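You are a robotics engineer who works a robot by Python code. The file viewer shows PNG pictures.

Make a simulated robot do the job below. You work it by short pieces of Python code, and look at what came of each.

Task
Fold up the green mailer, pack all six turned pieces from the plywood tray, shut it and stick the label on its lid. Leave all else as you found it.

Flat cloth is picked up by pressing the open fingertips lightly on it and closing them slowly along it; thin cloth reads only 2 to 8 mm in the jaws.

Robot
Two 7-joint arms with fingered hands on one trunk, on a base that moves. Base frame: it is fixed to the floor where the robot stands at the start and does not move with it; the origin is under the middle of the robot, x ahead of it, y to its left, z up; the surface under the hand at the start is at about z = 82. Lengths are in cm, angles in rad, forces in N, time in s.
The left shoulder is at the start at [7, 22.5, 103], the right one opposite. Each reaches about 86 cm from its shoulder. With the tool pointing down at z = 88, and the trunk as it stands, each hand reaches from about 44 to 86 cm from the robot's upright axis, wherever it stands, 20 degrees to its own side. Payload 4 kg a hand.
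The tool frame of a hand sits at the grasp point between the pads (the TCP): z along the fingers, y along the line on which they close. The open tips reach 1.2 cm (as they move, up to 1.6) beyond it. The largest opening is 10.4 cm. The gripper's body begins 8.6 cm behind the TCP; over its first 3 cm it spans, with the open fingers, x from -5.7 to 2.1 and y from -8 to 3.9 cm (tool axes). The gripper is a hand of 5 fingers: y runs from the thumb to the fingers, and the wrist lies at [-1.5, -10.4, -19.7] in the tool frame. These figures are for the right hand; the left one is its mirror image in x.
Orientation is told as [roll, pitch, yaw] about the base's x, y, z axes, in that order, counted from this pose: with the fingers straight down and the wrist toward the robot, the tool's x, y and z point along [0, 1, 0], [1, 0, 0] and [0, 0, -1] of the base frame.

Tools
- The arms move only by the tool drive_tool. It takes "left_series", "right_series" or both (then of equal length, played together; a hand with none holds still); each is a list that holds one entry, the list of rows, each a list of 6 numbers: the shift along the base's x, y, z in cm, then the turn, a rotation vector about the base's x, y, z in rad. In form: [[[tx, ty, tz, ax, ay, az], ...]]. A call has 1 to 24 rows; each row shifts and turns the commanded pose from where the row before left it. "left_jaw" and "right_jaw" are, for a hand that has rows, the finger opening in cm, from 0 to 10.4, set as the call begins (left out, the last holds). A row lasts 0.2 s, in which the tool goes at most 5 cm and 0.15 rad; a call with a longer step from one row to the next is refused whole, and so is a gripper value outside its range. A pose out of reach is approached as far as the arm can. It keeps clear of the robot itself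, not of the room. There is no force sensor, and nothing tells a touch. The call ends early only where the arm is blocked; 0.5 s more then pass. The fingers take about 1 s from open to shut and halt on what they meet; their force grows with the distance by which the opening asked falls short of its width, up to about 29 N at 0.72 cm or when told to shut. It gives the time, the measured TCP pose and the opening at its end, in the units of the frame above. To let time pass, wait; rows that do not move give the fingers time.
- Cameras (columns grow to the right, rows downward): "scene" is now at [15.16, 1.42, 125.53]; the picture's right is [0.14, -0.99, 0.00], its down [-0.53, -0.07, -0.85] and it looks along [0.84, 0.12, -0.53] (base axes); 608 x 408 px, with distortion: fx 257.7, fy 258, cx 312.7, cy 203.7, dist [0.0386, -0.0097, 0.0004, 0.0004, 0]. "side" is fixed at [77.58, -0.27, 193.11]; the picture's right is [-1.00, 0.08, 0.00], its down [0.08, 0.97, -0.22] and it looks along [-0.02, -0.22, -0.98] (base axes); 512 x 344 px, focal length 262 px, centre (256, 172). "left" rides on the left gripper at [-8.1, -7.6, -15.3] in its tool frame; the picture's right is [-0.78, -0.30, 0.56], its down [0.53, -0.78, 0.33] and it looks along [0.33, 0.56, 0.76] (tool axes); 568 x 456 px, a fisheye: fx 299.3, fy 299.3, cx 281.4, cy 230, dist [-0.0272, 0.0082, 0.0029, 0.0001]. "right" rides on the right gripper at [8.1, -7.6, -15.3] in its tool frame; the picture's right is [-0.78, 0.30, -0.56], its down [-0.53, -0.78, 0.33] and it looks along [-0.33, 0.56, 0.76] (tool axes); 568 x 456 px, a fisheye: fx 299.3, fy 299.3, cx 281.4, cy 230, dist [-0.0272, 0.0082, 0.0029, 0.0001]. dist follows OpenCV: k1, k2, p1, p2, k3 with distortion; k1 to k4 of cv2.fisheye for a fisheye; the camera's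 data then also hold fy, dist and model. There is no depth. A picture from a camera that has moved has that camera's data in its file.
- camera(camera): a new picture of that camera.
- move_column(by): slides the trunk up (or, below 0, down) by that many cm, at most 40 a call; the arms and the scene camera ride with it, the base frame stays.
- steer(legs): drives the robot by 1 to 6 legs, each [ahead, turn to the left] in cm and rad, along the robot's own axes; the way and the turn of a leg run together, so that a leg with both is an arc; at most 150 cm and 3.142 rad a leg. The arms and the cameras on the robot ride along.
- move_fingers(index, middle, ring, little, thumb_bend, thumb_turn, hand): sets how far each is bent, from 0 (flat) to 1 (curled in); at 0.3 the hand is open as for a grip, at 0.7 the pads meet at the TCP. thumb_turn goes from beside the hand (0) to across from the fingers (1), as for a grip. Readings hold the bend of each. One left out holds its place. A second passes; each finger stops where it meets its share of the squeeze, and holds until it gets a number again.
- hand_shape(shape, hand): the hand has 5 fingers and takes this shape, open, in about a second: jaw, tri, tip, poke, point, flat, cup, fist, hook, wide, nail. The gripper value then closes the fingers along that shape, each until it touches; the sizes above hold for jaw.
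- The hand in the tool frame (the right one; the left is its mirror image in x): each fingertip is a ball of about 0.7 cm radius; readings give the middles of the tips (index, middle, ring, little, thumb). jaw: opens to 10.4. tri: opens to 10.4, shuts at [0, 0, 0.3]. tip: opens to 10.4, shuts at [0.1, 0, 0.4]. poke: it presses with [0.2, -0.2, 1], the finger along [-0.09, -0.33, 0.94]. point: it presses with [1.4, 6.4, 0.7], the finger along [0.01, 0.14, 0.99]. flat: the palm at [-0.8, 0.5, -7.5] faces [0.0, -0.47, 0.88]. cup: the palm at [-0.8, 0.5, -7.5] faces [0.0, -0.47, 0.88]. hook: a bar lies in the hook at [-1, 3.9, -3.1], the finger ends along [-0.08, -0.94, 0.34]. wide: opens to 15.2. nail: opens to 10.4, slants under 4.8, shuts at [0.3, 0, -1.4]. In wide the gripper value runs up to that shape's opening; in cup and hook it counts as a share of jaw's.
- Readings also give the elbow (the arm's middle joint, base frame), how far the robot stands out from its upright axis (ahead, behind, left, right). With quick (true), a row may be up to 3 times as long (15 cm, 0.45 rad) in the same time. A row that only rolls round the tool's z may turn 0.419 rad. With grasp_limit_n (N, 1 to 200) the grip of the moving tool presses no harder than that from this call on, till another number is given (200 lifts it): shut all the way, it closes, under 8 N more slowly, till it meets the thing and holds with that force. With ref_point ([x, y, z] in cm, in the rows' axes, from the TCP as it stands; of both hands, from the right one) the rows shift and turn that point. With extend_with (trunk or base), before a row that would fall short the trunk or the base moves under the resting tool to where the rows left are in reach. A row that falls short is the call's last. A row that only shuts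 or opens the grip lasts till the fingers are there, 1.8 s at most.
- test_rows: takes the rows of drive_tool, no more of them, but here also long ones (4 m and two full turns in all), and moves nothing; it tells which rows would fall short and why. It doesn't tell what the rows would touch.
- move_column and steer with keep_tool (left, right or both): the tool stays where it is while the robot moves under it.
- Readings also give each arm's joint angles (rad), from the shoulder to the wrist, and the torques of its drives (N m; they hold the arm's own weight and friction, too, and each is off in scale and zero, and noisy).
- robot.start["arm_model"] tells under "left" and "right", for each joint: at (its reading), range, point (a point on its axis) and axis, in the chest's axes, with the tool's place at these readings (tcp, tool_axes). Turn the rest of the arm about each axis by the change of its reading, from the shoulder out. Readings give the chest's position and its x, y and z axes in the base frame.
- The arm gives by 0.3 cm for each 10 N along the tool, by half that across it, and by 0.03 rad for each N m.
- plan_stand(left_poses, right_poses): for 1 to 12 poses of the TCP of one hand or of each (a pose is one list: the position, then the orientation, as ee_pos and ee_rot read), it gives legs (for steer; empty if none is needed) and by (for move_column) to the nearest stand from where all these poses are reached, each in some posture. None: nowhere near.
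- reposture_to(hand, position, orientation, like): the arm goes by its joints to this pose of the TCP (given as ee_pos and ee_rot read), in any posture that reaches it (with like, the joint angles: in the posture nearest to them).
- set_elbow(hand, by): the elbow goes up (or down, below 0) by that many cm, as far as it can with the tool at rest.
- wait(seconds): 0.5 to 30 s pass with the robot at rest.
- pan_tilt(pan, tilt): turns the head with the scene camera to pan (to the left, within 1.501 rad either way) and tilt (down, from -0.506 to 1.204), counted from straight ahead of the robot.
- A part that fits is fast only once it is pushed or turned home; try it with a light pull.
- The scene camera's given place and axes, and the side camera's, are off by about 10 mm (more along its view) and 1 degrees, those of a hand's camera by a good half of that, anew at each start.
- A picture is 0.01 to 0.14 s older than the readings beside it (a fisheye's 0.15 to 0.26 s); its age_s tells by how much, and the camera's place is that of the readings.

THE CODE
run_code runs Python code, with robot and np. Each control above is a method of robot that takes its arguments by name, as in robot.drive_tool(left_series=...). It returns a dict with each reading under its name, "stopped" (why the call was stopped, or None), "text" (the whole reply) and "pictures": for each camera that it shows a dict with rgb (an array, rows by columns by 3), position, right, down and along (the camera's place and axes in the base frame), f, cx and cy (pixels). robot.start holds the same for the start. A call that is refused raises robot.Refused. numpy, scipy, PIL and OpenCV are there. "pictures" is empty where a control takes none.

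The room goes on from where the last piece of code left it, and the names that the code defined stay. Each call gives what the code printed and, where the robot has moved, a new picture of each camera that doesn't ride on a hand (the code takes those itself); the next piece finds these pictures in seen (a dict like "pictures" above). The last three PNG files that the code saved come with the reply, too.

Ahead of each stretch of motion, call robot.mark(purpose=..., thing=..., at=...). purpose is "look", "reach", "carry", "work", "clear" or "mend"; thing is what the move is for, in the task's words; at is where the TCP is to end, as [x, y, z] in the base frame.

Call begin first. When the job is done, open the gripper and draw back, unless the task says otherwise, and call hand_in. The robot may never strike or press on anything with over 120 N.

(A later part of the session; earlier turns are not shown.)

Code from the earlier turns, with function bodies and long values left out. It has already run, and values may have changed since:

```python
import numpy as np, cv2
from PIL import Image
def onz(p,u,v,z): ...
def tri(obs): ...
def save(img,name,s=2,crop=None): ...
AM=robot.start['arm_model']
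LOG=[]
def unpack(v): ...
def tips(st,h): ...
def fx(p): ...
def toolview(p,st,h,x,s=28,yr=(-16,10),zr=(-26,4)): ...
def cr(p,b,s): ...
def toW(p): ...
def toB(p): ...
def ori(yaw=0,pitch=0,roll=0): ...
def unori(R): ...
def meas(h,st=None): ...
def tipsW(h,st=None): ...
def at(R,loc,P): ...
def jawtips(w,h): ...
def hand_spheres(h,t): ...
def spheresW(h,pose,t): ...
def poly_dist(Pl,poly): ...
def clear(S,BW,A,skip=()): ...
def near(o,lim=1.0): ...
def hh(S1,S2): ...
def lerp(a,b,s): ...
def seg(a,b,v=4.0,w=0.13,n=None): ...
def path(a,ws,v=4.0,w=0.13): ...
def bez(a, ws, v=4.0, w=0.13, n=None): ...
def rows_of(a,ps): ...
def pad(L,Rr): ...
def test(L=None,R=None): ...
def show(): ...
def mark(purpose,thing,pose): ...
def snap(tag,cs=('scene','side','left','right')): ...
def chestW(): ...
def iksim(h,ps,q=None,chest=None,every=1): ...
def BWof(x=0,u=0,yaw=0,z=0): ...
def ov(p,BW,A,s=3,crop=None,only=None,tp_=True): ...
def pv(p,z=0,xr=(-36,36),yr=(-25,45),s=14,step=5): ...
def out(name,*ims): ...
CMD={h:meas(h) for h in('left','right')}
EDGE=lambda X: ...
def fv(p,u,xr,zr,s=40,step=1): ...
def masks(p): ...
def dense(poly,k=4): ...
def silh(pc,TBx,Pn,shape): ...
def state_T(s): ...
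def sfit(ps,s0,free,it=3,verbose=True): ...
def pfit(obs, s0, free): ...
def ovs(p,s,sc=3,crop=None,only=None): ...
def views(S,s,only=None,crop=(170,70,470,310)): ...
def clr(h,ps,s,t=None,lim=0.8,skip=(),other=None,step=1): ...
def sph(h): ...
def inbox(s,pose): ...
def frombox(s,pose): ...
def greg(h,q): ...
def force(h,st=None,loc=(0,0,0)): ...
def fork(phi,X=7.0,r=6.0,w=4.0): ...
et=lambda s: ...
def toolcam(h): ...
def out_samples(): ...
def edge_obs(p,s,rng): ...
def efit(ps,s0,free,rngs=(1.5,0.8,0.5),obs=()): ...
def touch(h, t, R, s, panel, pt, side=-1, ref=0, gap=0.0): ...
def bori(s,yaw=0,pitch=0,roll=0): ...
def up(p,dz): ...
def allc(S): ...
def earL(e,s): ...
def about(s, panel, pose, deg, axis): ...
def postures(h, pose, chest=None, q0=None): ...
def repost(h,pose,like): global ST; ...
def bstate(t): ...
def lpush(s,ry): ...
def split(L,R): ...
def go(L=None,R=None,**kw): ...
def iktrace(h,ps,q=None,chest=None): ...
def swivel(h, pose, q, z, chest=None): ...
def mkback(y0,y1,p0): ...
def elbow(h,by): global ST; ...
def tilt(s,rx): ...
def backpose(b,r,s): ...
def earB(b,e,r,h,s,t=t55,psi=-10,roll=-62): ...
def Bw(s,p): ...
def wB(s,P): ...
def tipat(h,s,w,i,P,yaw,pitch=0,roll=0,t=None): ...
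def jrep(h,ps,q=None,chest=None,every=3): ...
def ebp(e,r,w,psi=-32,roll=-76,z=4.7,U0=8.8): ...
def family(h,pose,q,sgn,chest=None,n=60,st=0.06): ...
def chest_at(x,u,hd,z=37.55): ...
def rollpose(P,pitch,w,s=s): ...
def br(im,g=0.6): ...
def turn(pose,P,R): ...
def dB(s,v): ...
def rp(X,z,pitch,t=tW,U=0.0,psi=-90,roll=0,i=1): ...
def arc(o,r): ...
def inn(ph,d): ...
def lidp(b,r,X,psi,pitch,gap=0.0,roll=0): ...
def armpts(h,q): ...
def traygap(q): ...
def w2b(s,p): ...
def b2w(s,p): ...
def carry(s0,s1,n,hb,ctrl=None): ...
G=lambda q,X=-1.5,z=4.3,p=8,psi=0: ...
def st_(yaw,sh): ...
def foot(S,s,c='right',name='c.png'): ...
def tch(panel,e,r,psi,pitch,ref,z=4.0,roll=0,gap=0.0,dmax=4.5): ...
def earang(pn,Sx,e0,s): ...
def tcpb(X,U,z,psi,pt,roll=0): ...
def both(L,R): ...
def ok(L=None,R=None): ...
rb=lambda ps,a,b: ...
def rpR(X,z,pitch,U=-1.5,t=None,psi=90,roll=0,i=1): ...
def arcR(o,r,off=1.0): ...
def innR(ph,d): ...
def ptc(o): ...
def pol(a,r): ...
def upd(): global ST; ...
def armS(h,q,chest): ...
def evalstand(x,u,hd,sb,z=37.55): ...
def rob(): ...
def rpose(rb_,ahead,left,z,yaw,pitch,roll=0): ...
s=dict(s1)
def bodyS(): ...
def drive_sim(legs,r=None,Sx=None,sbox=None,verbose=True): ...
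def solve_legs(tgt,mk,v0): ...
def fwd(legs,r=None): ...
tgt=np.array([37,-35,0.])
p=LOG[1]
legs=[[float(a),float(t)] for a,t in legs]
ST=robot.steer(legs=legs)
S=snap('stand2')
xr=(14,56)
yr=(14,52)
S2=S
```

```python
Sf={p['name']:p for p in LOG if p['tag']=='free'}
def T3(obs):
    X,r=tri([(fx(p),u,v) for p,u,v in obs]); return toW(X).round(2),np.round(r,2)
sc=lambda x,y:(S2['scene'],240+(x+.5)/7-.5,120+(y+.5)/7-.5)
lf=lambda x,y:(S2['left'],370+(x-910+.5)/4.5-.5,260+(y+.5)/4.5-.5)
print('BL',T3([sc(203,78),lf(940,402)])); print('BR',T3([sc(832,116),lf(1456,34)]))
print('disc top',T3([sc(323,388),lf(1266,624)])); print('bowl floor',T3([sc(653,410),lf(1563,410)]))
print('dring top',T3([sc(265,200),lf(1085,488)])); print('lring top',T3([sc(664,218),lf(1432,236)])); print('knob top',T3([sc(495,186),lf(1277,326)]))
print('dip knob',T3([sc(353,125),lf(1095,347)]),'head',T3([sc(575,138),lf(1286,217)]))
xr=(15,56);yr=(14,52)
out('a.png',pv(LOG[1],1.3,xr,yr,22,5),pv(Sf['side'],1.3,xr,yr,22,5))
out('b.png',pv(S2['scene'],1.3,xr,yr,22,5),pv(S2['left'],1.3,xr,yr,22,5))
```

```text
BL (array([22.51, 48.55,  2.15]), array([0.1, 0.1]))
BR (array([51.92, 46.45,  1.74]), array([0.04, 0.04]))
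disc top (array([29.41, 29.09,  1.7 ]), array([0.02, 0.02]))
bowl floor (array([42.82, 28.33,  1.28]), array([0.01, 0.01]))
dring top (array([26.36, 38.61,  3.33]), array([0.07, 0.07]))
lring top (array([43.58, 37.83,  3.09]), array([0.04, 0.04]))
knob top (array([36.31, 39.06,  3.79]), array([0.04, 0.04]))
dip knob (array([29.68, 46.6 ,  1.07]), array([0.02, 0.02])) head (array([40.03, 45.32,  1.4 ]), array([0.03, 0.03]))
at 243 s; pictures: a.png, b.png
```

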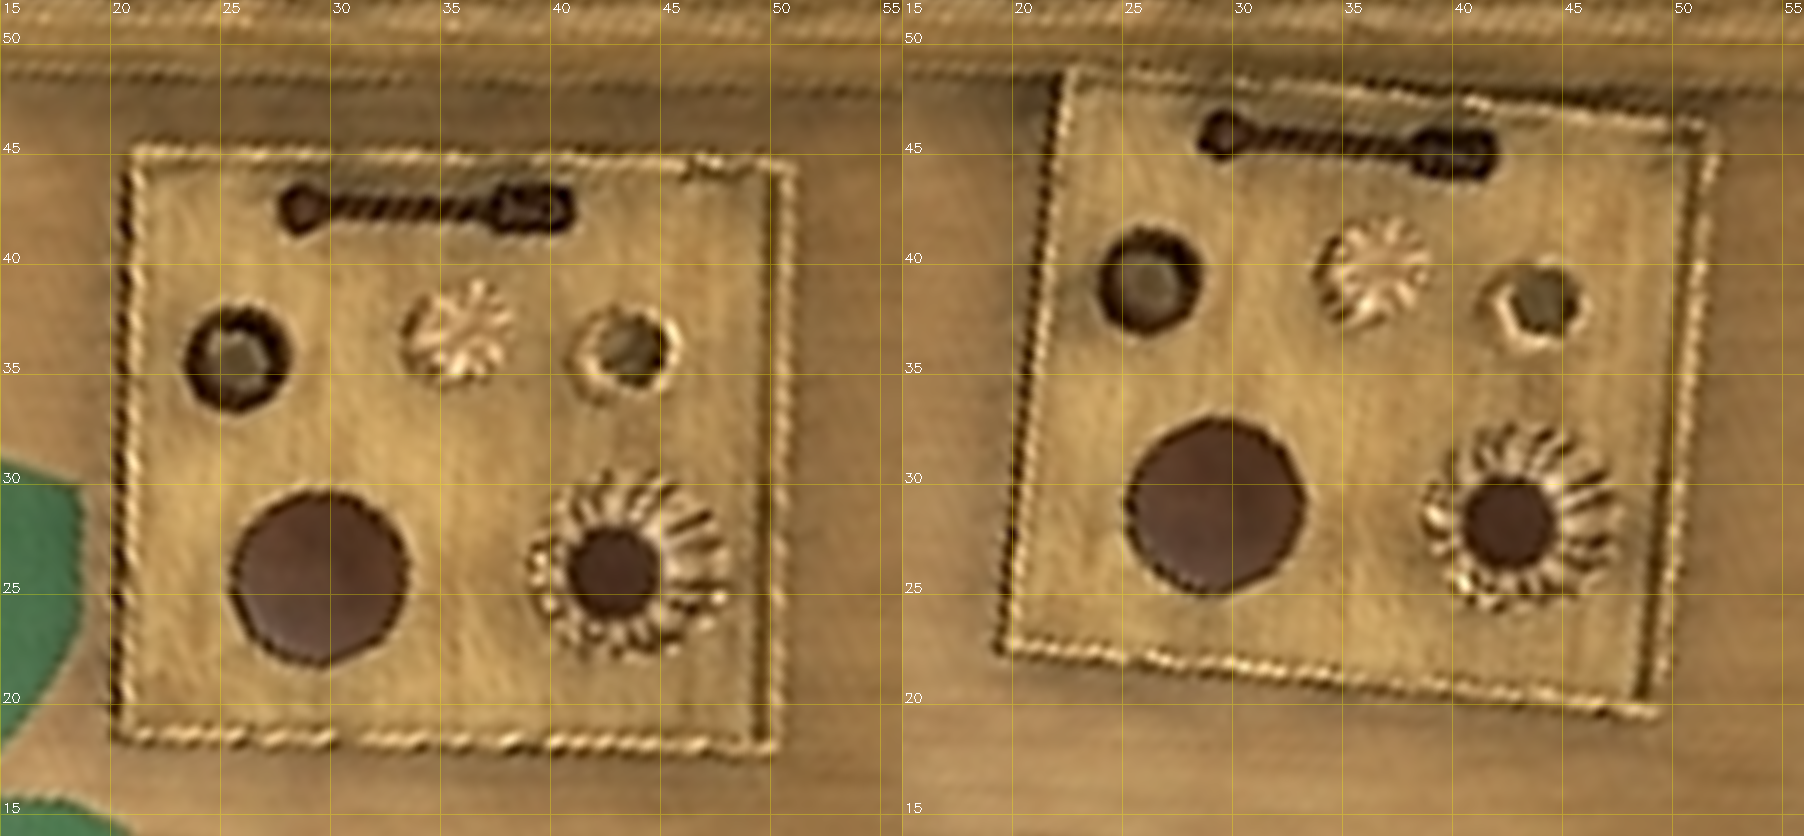

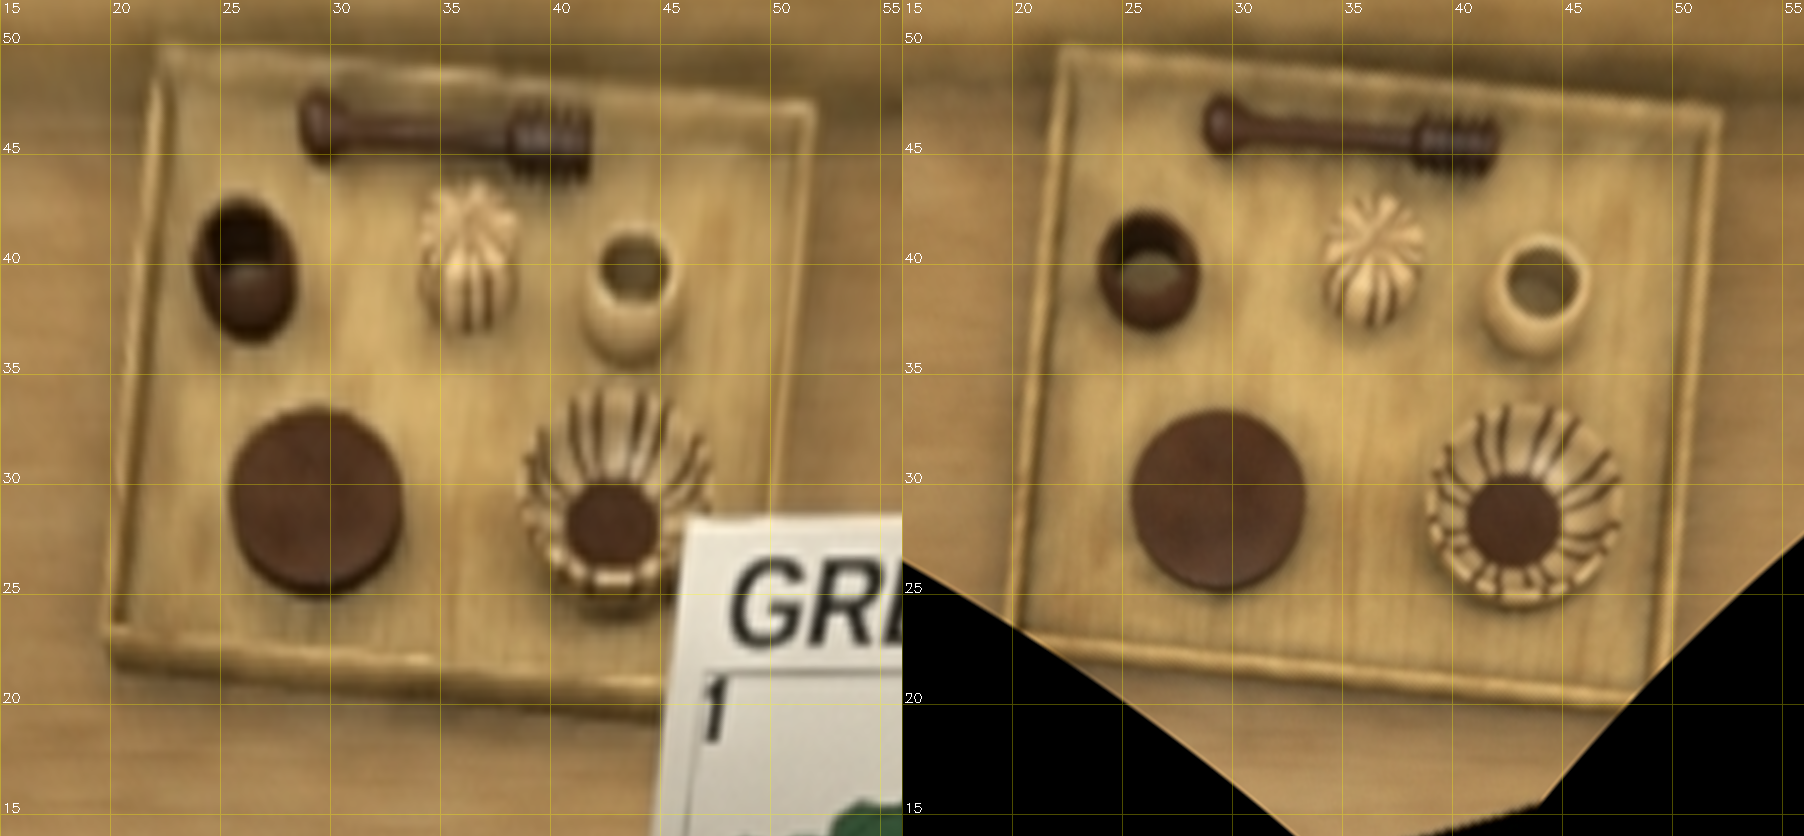

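```python
def tritips(w):
    y=w/2+0.8
    return np.array([[-0.8,y,0.45],[0.9,y,0.46],[2.55,-0.75,-5.5],[3.5,-0.85,-6.1],[0.02,-y,0.3]])
def chk(h,ps,t,sb=None,lim=2.0,alim=4.0,every=4,q=None,skip=()):
    sb=sb or s; Q,E,El=iktrace(h,ps,q); ch=chestW(); lo,hi=np.array(AM[h]['range']).T
    for i,p in enumerate(ps):
        n=near(clear(spheresW(h,p,t),state_T(sb),sb,skip),lim); a=near(clear(armS(h,Q[i],ch),state_T(sb),sb,skip),alim); mg=np.minimum(Q[i]-lo,hi-Q[i]).min()
        if n or a or i%every==0 or i==len(ps)-1 or E[i]>0.2 or mg<0.1: print(' ',i,p[0].round(1),Q[i].round(2),'e',E[i].round(1),'elb',El[i].round(0),'mg',mg.round(2),n or '',a or '')
    return Q[-1]
Rt=ori(-4,0)
hk=at(Rt,tritips(9.8)[0],(27.4,23.55,1.35))
ps=bez(CMD['left'],[up(hk,22),up(hk,5)],v=4.6,w=0.13)
chk('left',ps,tritips(9.8))
mark('mend','plywood tray',hk)
go(L=ps,lj=9.8); print(ST['left_fingertips'])
S=snap('tr0')
xr=(15,56);yr=(14,52)
out('a.png',cv2.resize(S['left']['rgb'],None,fx=1.9,fy=1.9,interpolation=cv2.INTER_CUBIC),pv(S['left'],1.5,xr,yr,22,5))
```

```text
0 [25.6 21.5 37.3] [ 1.16  0.52 -0.63  2.1   0.56 -1.66  0.74] e 0.0 elb [-1. -2. 28.] mg 0.35  
  4 [26.1 18.6 20.1] [ 0.94  0.51 -0.77  2.05  0.56 -1.75  0.85] e 0.0 elb [ 0. -4. 21.] mg 0.26  
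  7 [26.2 17.9  6.8] [ 0.72  0.53 -0.88  1.94  0.41 -1.53  0.88] e 0.0 elb [-1. -9. 17.] mg 0.47  
left p [26.41 17.96  6.84] ypr [-3.8  0.1 -0.1] err [0.21 0.04 0.04] [ 0.1 -0.1  0.2] w 9.47 q [0.723, 0.525, -0.878, 1.943, 0.41, -1.539, 0.881] elb [-0. -9. 17.]
right p [61.49 21.44 38.79] ypr [ 9.7 40.2 -0.2] err [-0.    0.02  0.01] [0. 0. 0.] w 3.68 q [1.717, 1.244, -1.398, 2.203, 0.702, -0.923, 1.093] elb [ 91. -17.  40.]
[[-0.82, 5.43, 0.37], [0.95, 5.58, 0.42], [2.57, -0.72, -5.52], [3.55, -0.84, -6.19], [0.0, -5.71, 0.19]]
at 246 s; pictures: scene, side, a.png
```

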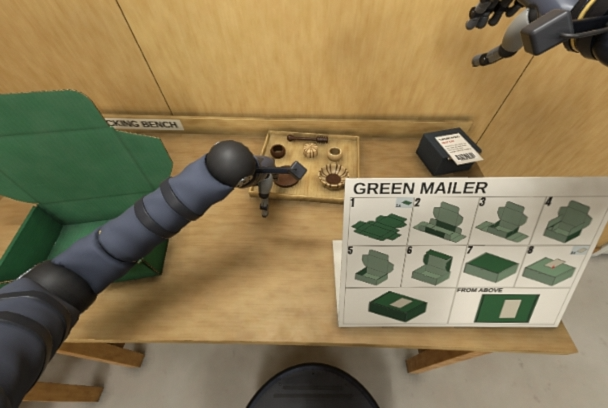

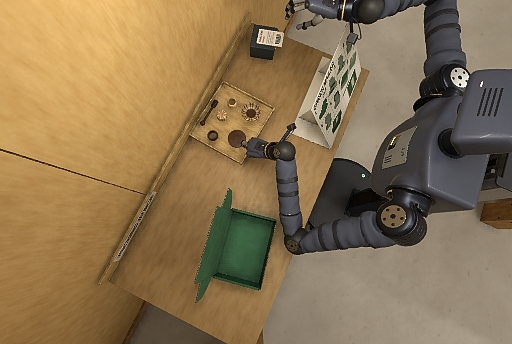

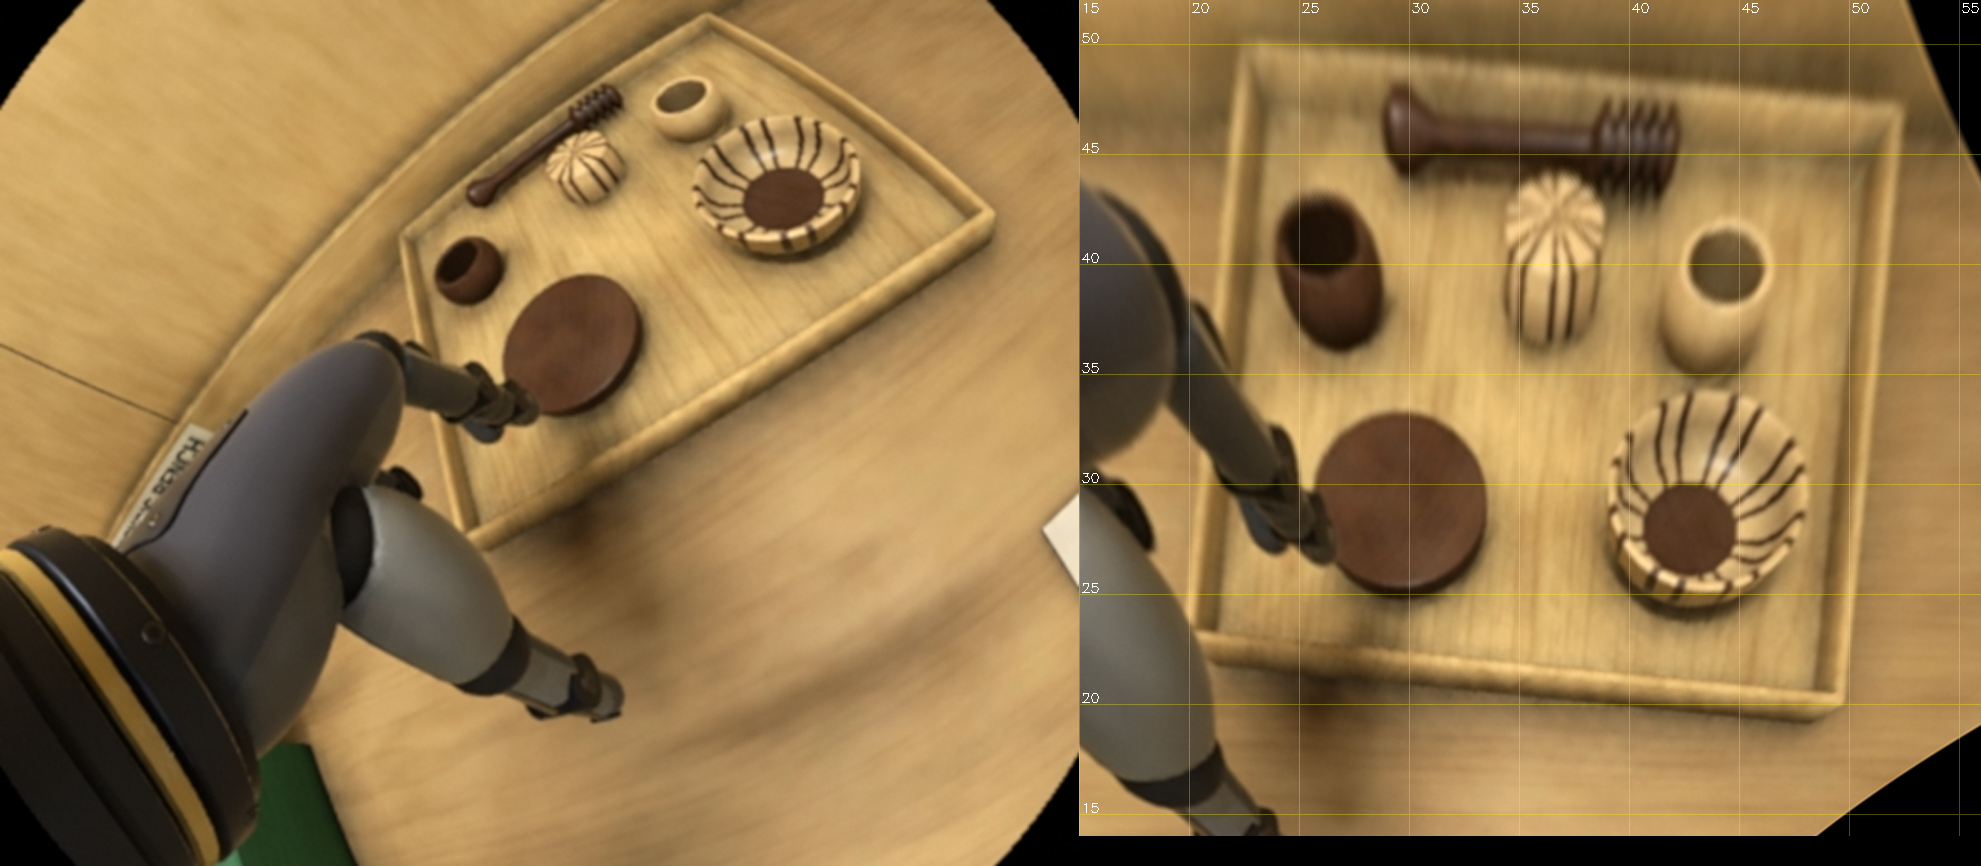

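```python
tL=np.array(ST['left_fingertips'])
h0=at(Rt,tL[0],(27.2,23.65,1.45)); h1=at(ori(-1,0),tL[0],(27.8,19.45,1.45))
ps=seg(CMD['left'],h0,n=2)+seg(h0,h1,n=4)
mark('mend','plywood tray',h1)
go(L=ps); print(force('left'))
S=snap('tr1')
xr=(15,56);yr=(14,52)
out('a.png',pv(S['side'],1.3,xr,yr,22,5),pv(S['left'],1.3,xr,yr,22,5))
out('b.png',cv2.resize(S['left']['rgb'],None,fx=1.9,fy=1.9,interpolation=cv2.INTER_CUBIC),pv(S['scene'],1.3,xr,yr,22,5))
```

```text
left p [27.01 14.18  1.83] ypr [-1.   0.3 -0.2] err [0.12 0.14 0.01] [ 0.3 -0.2 -0. ] w 9.53 q [0.586, 0.538, -0.939, 2.004, 0.258, -1.511, 0.998] elb [ -1. -12.  14.]
right p [61.47 21.47 38.76] ypr [ 9.8 40.2 -0.2] err [-0.02  0.04 -0.02] [0.  0.  0.1] w 3.68 q [1.717, 1.244, -1.398, 2.203, 0.7, -0.922, 1.094] elb [ 91. -17.  40.]
[1.  2.3 1.1]
at 247 s; pictures: scene, side, a.png, b.png
```

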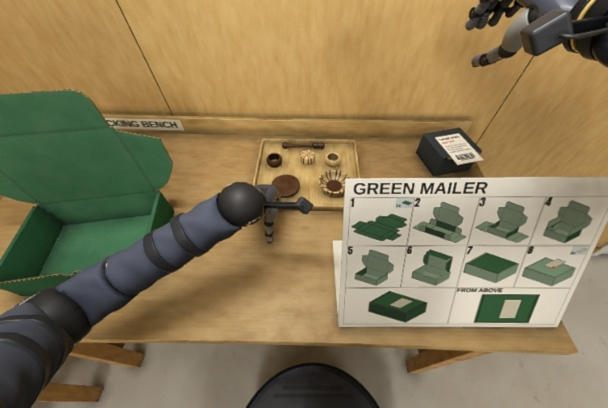

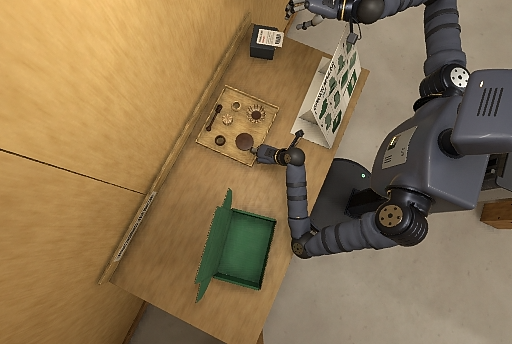

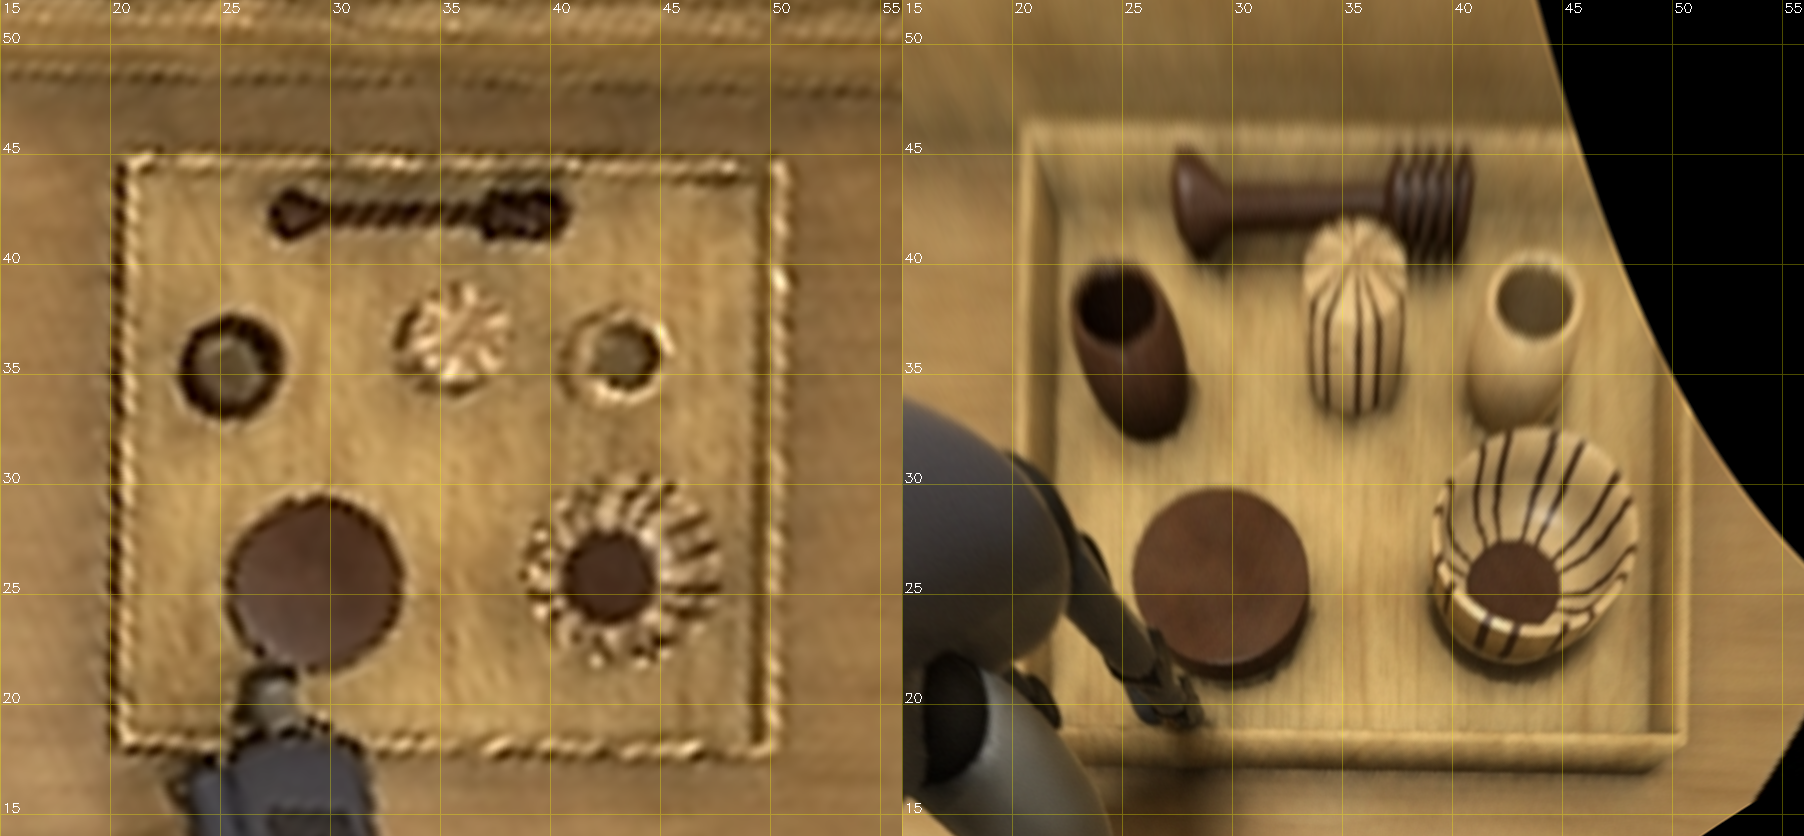

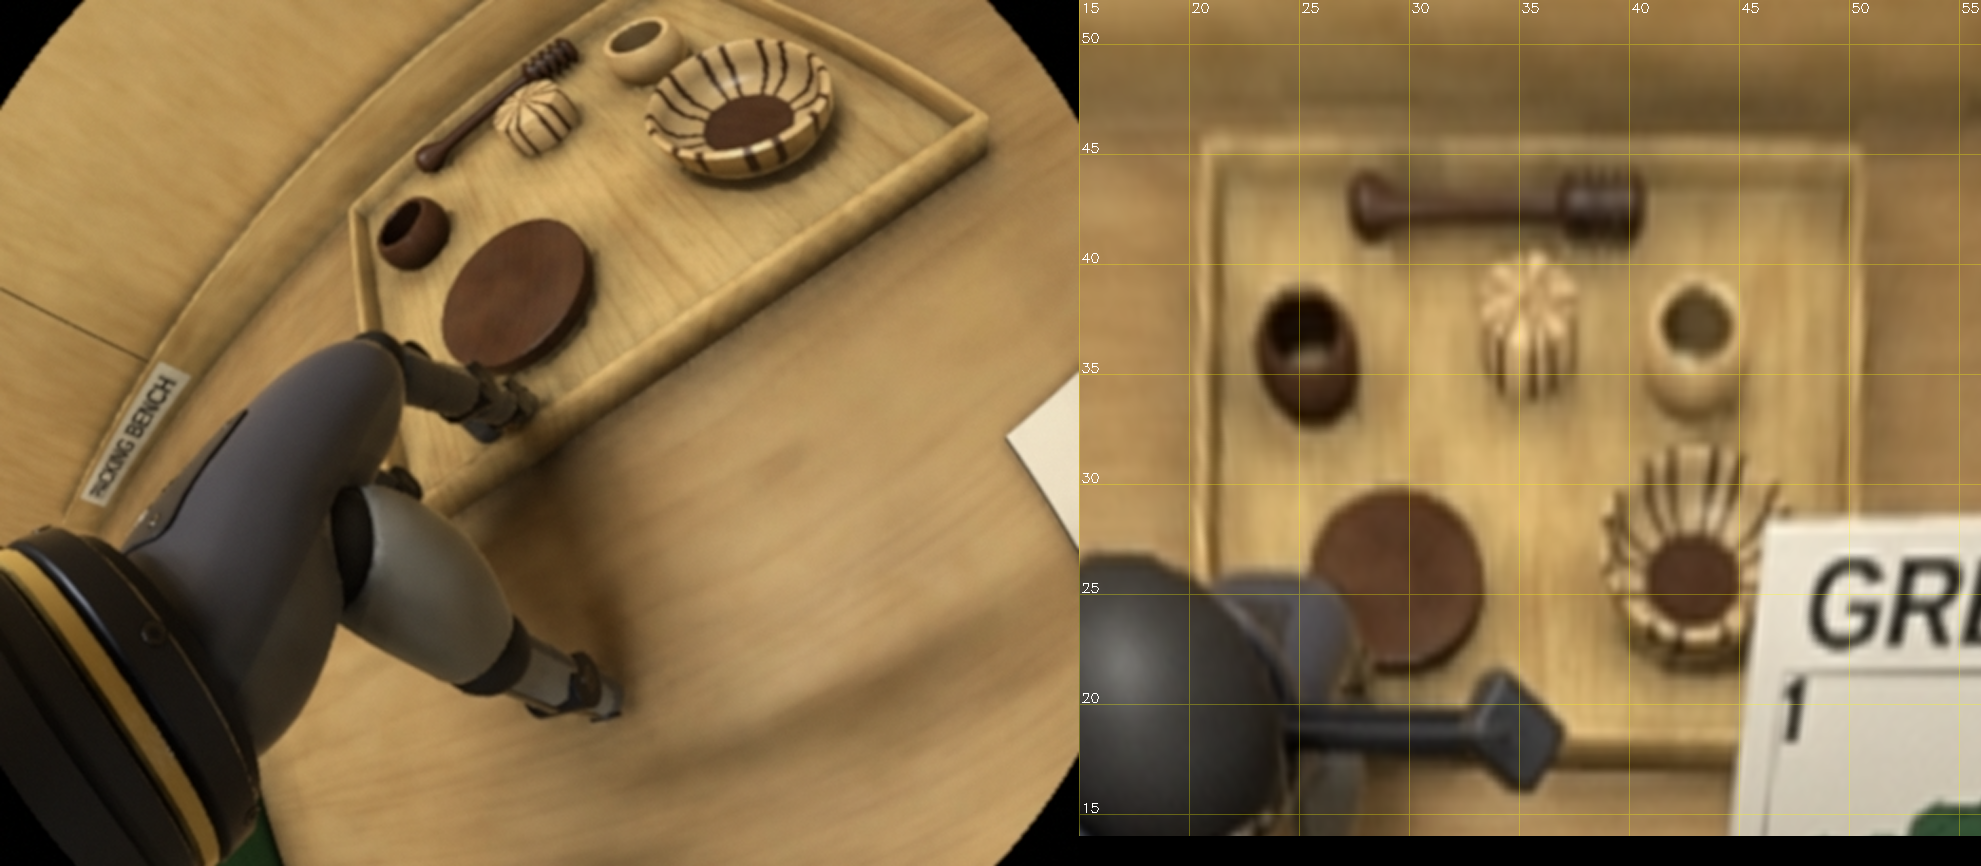

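```python
TR=np.array([[20.2,17.9],[50.2,17.6],[50.6,44.7],[20.5,45.0]])
g=(np.array([29.35,25.55,1.5]),ori(-6,1))
a=(CMD['left'][0]+[0,0.4,2.2],CMD['left'][1])
ps=[a]+bez(a,[up(a,1.2),up(g,3.6),up(g,2.0)],v=4.0)+[up(g,0.8),g]
for p in ps: print(p[0].round(1),(p[0]+tL@p[1].T)[[0,4]].round(1).tolist())
mark('reach','coaster (turned piece)',g)
go(L=ps,quiet=True); print(force('left'),meas('left')[0])
S=snap('disc0',('left',))
go(L=[CMD['left']],lj=0,grasp_limit_n=10); print(ST['left_fingertips'],force('left'))
S1=snap('disc1',('left',))
out('a.png',*[cv2.resize(x['left']['rgb'],None,fx=1.7,fy=1.7,interpolation=cv2.INTER_CUBIC) for x in(S,S1)])
def tobox(p0,X,U,z,yaw=0,pitch=0,zc=12.5,hover=3.0):
    e=tcpb(X,U,z,yaw,pitch); top=tcpb(X,U,zc,yaw,pitch)
    a=up(p0,2.0); mid=(np.array([17.,4,zc+4]),lerp(p0,e,0.5)[1])
    return [up(p0,0.8),a]+bez(a,[up(a,zc),mid,(top[0]+[3,0,3],top[1]),up(e,8.0)],v=4.6,w=0.13)+seg(up(e,8.0),up(e,hover),v=3)
ps=tobox(CMD['left'],-5.3,-0.3,1.3)
chk('left',ps,np.array(ST['left_fingertips']),every=3); test(L=ps)
```

```text
[26.9 14.4  4. ] [[27.8, 19.8, 3.6], [26.8, 8.7, 3.8]]
[27.7 18.1  4.8] [[28.8, 23.5, 4.5], [27.4, 12.4, 4.6]]
[28.6 22.   4.7] [[29.8, 27.4, 4.4], [28.1, 16.3, 4.4]]
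[29.4 25.6  3.5] [[30.7, 30.9, 3.2], [28.8, 19.9, 3.2]]
[29.4 25.6  2.3] [[30.7, 30.9, 2.0], [28.8, 19.9, 2.0]]
[29.4 25.6  1.5] [[30.7, 30.9, 1.2], [28.8, 19.9, 1.2]]
[ 0.5 -0.3  1.3] [29.367 25.558  1.41 ]
left p [29.3  25.53  1.42] ypr [-6.1  0.7  0.1] err [-0.05 -0.02 -0.08] [-0.3  0.1 -0.1] w 7.96 q [0.782, 0.365, -0.932, 1.545, 0.368, -1.288, 0.771] elb [ 5. -6. 16.]
right p [61.48 21.43 38.78] ypr [ 9.8 40.2 -0.2] err [-0.01  0.    0.  ] [0.  0.  0.1] w 3.68 q [1.717, 1.244, -1.398, 2.203, 0.702, -0.923, 1.093] elb [ 91. -17.  40.]
[[-0.83, 4.85, 0.34], [0.83, 4.75, 0.43], [2.57, -0.72, -5.52], [3.55, -0.84, -6.19], [0.03, -4.67, 0.35]] [ 0.8 -0.2  1.6]
  0 [29.4 25.6  2.3] [ 0.79  0.37 -0.93  1.56  0.37 -1.3   0.77] e 0.0 elb [ 4. -6. 17.] mg 0.71 {'table': (1.5, 4)} 
  3 [26.6 22.  10.7] [ 0.84  0.47 -0.84  1.83  0.47 -1.55  0.8 ] e 0.0 elb [ 1. -6. 19.] mg 0.46  
  6 [16.7 14.1 14.4] [ 0.7   0.79 -0.65  2.2   0.64 -1.66  0.87] e 0.0 elb [ -8. -12.  20.] mg 0.32  
  9 [ 4.7  8.7 14.8] [ 0.3   1.31 -0.31  2.32  0.88 -1.32  0.9 ] e 0.0 elb [-17. -24.  30.] mg 0.2  
  12 [-8.2  5.9 13.2] [ 0.15  1.99 -0.64  2.15  1.01 -0.48  1.05] e 0.0 elb [-16. -29.  50.] mg 0.36  
  15 [-16.    5.6   6.8] [ 0.08  1.89 -0.77  1.9   1.01 -0.28  0.93] e 0.0 elb [-17. -28.  47.] mg 0.61  
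  16 [-16.    5.6   4.3] [ 0.11  1.81 -0.8   1.87  0.91 -0.3   0.96] e 0.0 elb [-18. -28.  44.] mg 0.64  
left 17 every row is in reach
left fingertips at the last pose, as now bent (base frame): [[86.5, 9.2, 86.2], [87.0, 10.9, 86.2], [82.6, 14.0, 92.1], [82.9, 15.1, 92.8], [78.1, 12.9, 86.3]]
at 250 s; pictures: scene, side, a.png
```

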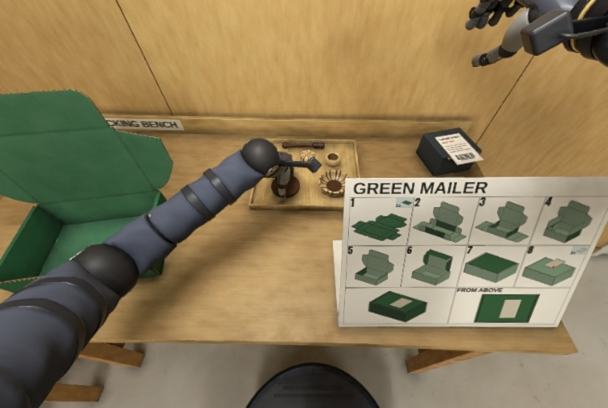

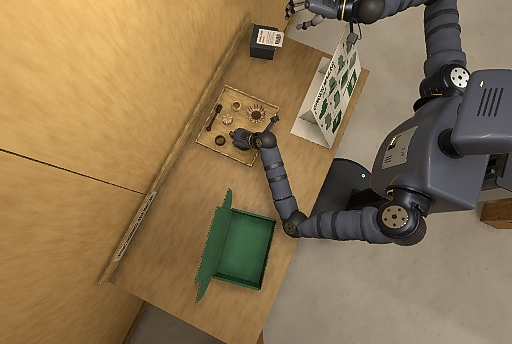

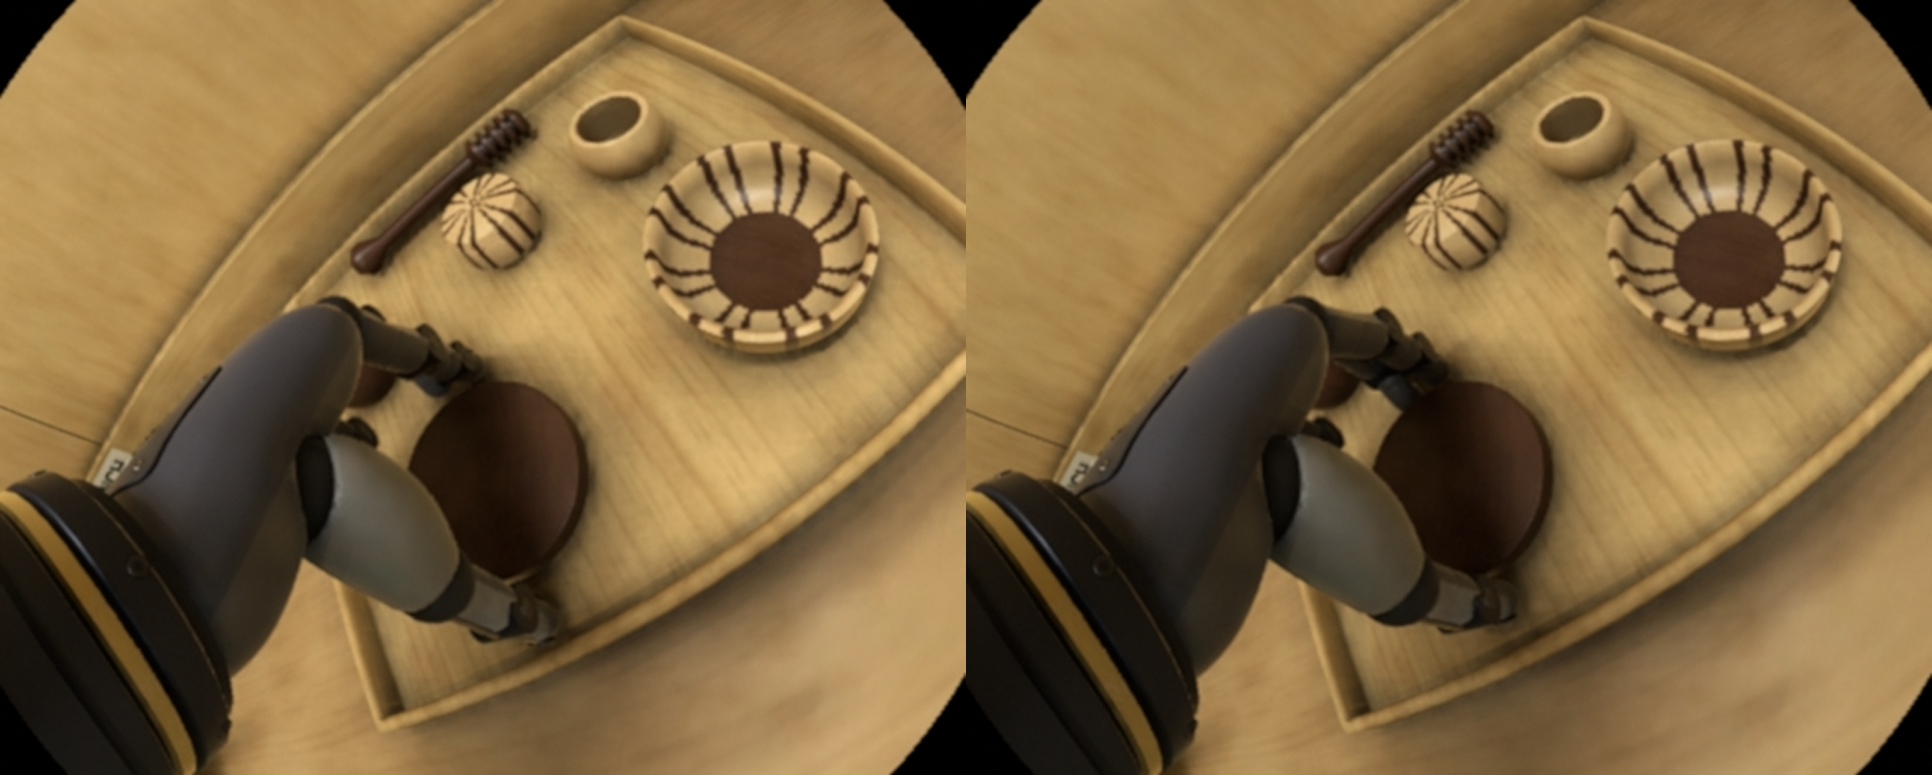

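```python
mark('carry','coaster (turned piece)',tcpb(-5.3,-0.3,1.3,0,0))
go(L=ps); print(ST['left_width'])
S=snap('disc2')
s1=sfit([S['side'],S['scene'],S['left']],s,['x','u','yaw'])
out('a.png',ovs(S['left'],s1,2.0),cv2.resize(br(S['left']['rgb'],0.6),None,fx=1.4,fy=1.4,interpolation=cv2.INTER_CUBIC))
print(wB(s1,tipsW('left')).round(1))
```

```text
left p [-15.84   5.72   4.35] ypr [ 9.6 -0.   0.1] err [0.12 0.09 0.05] [-0.   0.1  0.1] w 7.34 q [0.155, 1.799, -0.833, 1.873, 0.918, -0.323, 0.946] elb [-18. -28.  44.]
right p [61.48 21.43 38.79] ypr [ 9.8 40.2 -0.2] err [-0.02  0.01  0.01] [0.  0.  0.1] w 3.68 q [1.716, 1.246, -1.4, 2.203, 0.696, -0.922, 1.096] elb [ 90. -17.  40.]
7.34
sfit 10646 -> 9772 {'x': -10.42, 'u': 6.63, 'yaw': 9.26}
[[-4.6  4.3  4. ]
 [-6.4  4.4  3.9]
 [-8.  -0.4 11. ]
 [-9.2 -0.6 11.5]
 [-5.4 -4.4  4. ]]
at 254 s; pictures: scene, side, a.png
```

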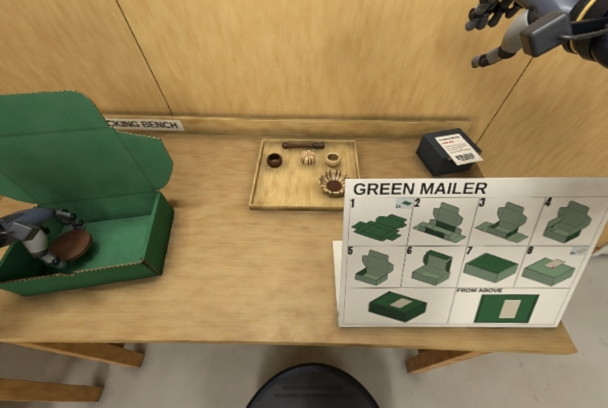

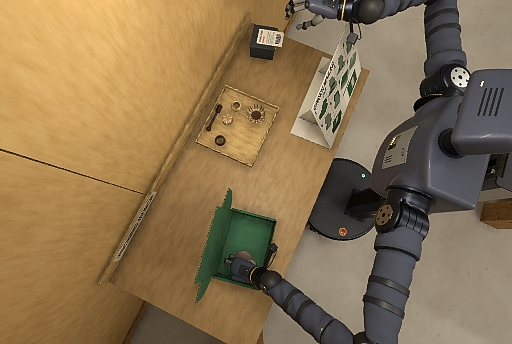

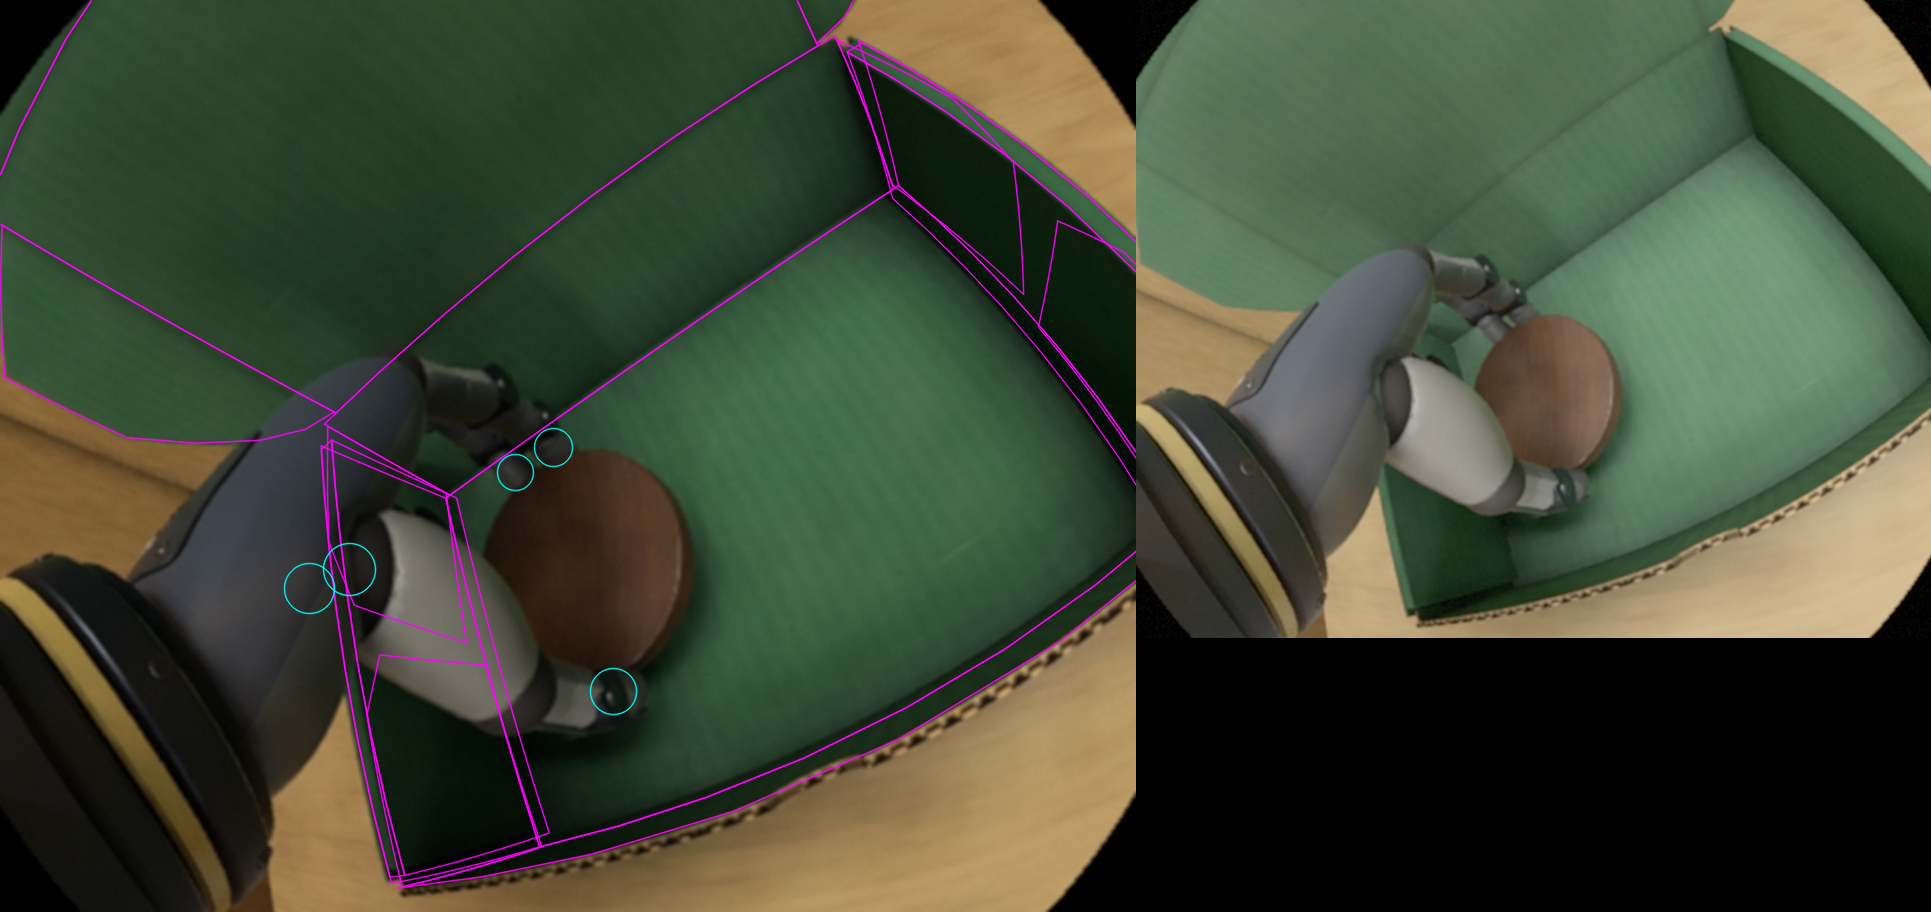

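```python
s={**s,'x':-10.55,'u':6.7,'yaw':9.3}
e=tcpb(-5.3,-0.1,1.25,0,0)
go(L=seg(CMD['left'],e,n=2),quiet=True); print(force('left'),meas('left')[0])
mark('clear','coaster (turned piece)',up(e,10))
go(L=[e],lj=10.2,quiet=True); print(ST['left_fingertips'])
PD={p['tag']:p for p in LOG if p['name']=='left'}
xr=(31,49.5);yr=(19,46)
for nm,z in(('a.png',3.3),('b.png',1.7)):
    out(nm,pv(PD['disc0'],z,xr,yr,32,2),pv(PD['tr1'],z,xr,yr,32,2),pv(S['side'],z,xr,yr,32,2))
```

```text
[1.2 0.3 1.1] [-15.778   5.762   1.37 ]
[[-0.85, 5.67, 0.28], [0.92, 5.8, 0.35], [2.44, -0.77, -5.61], [3.66, -0.77, -6.11], [0.0, -5.88, 0.22]]
at 260 s; pictures: scene, side, a.png, b.png
```

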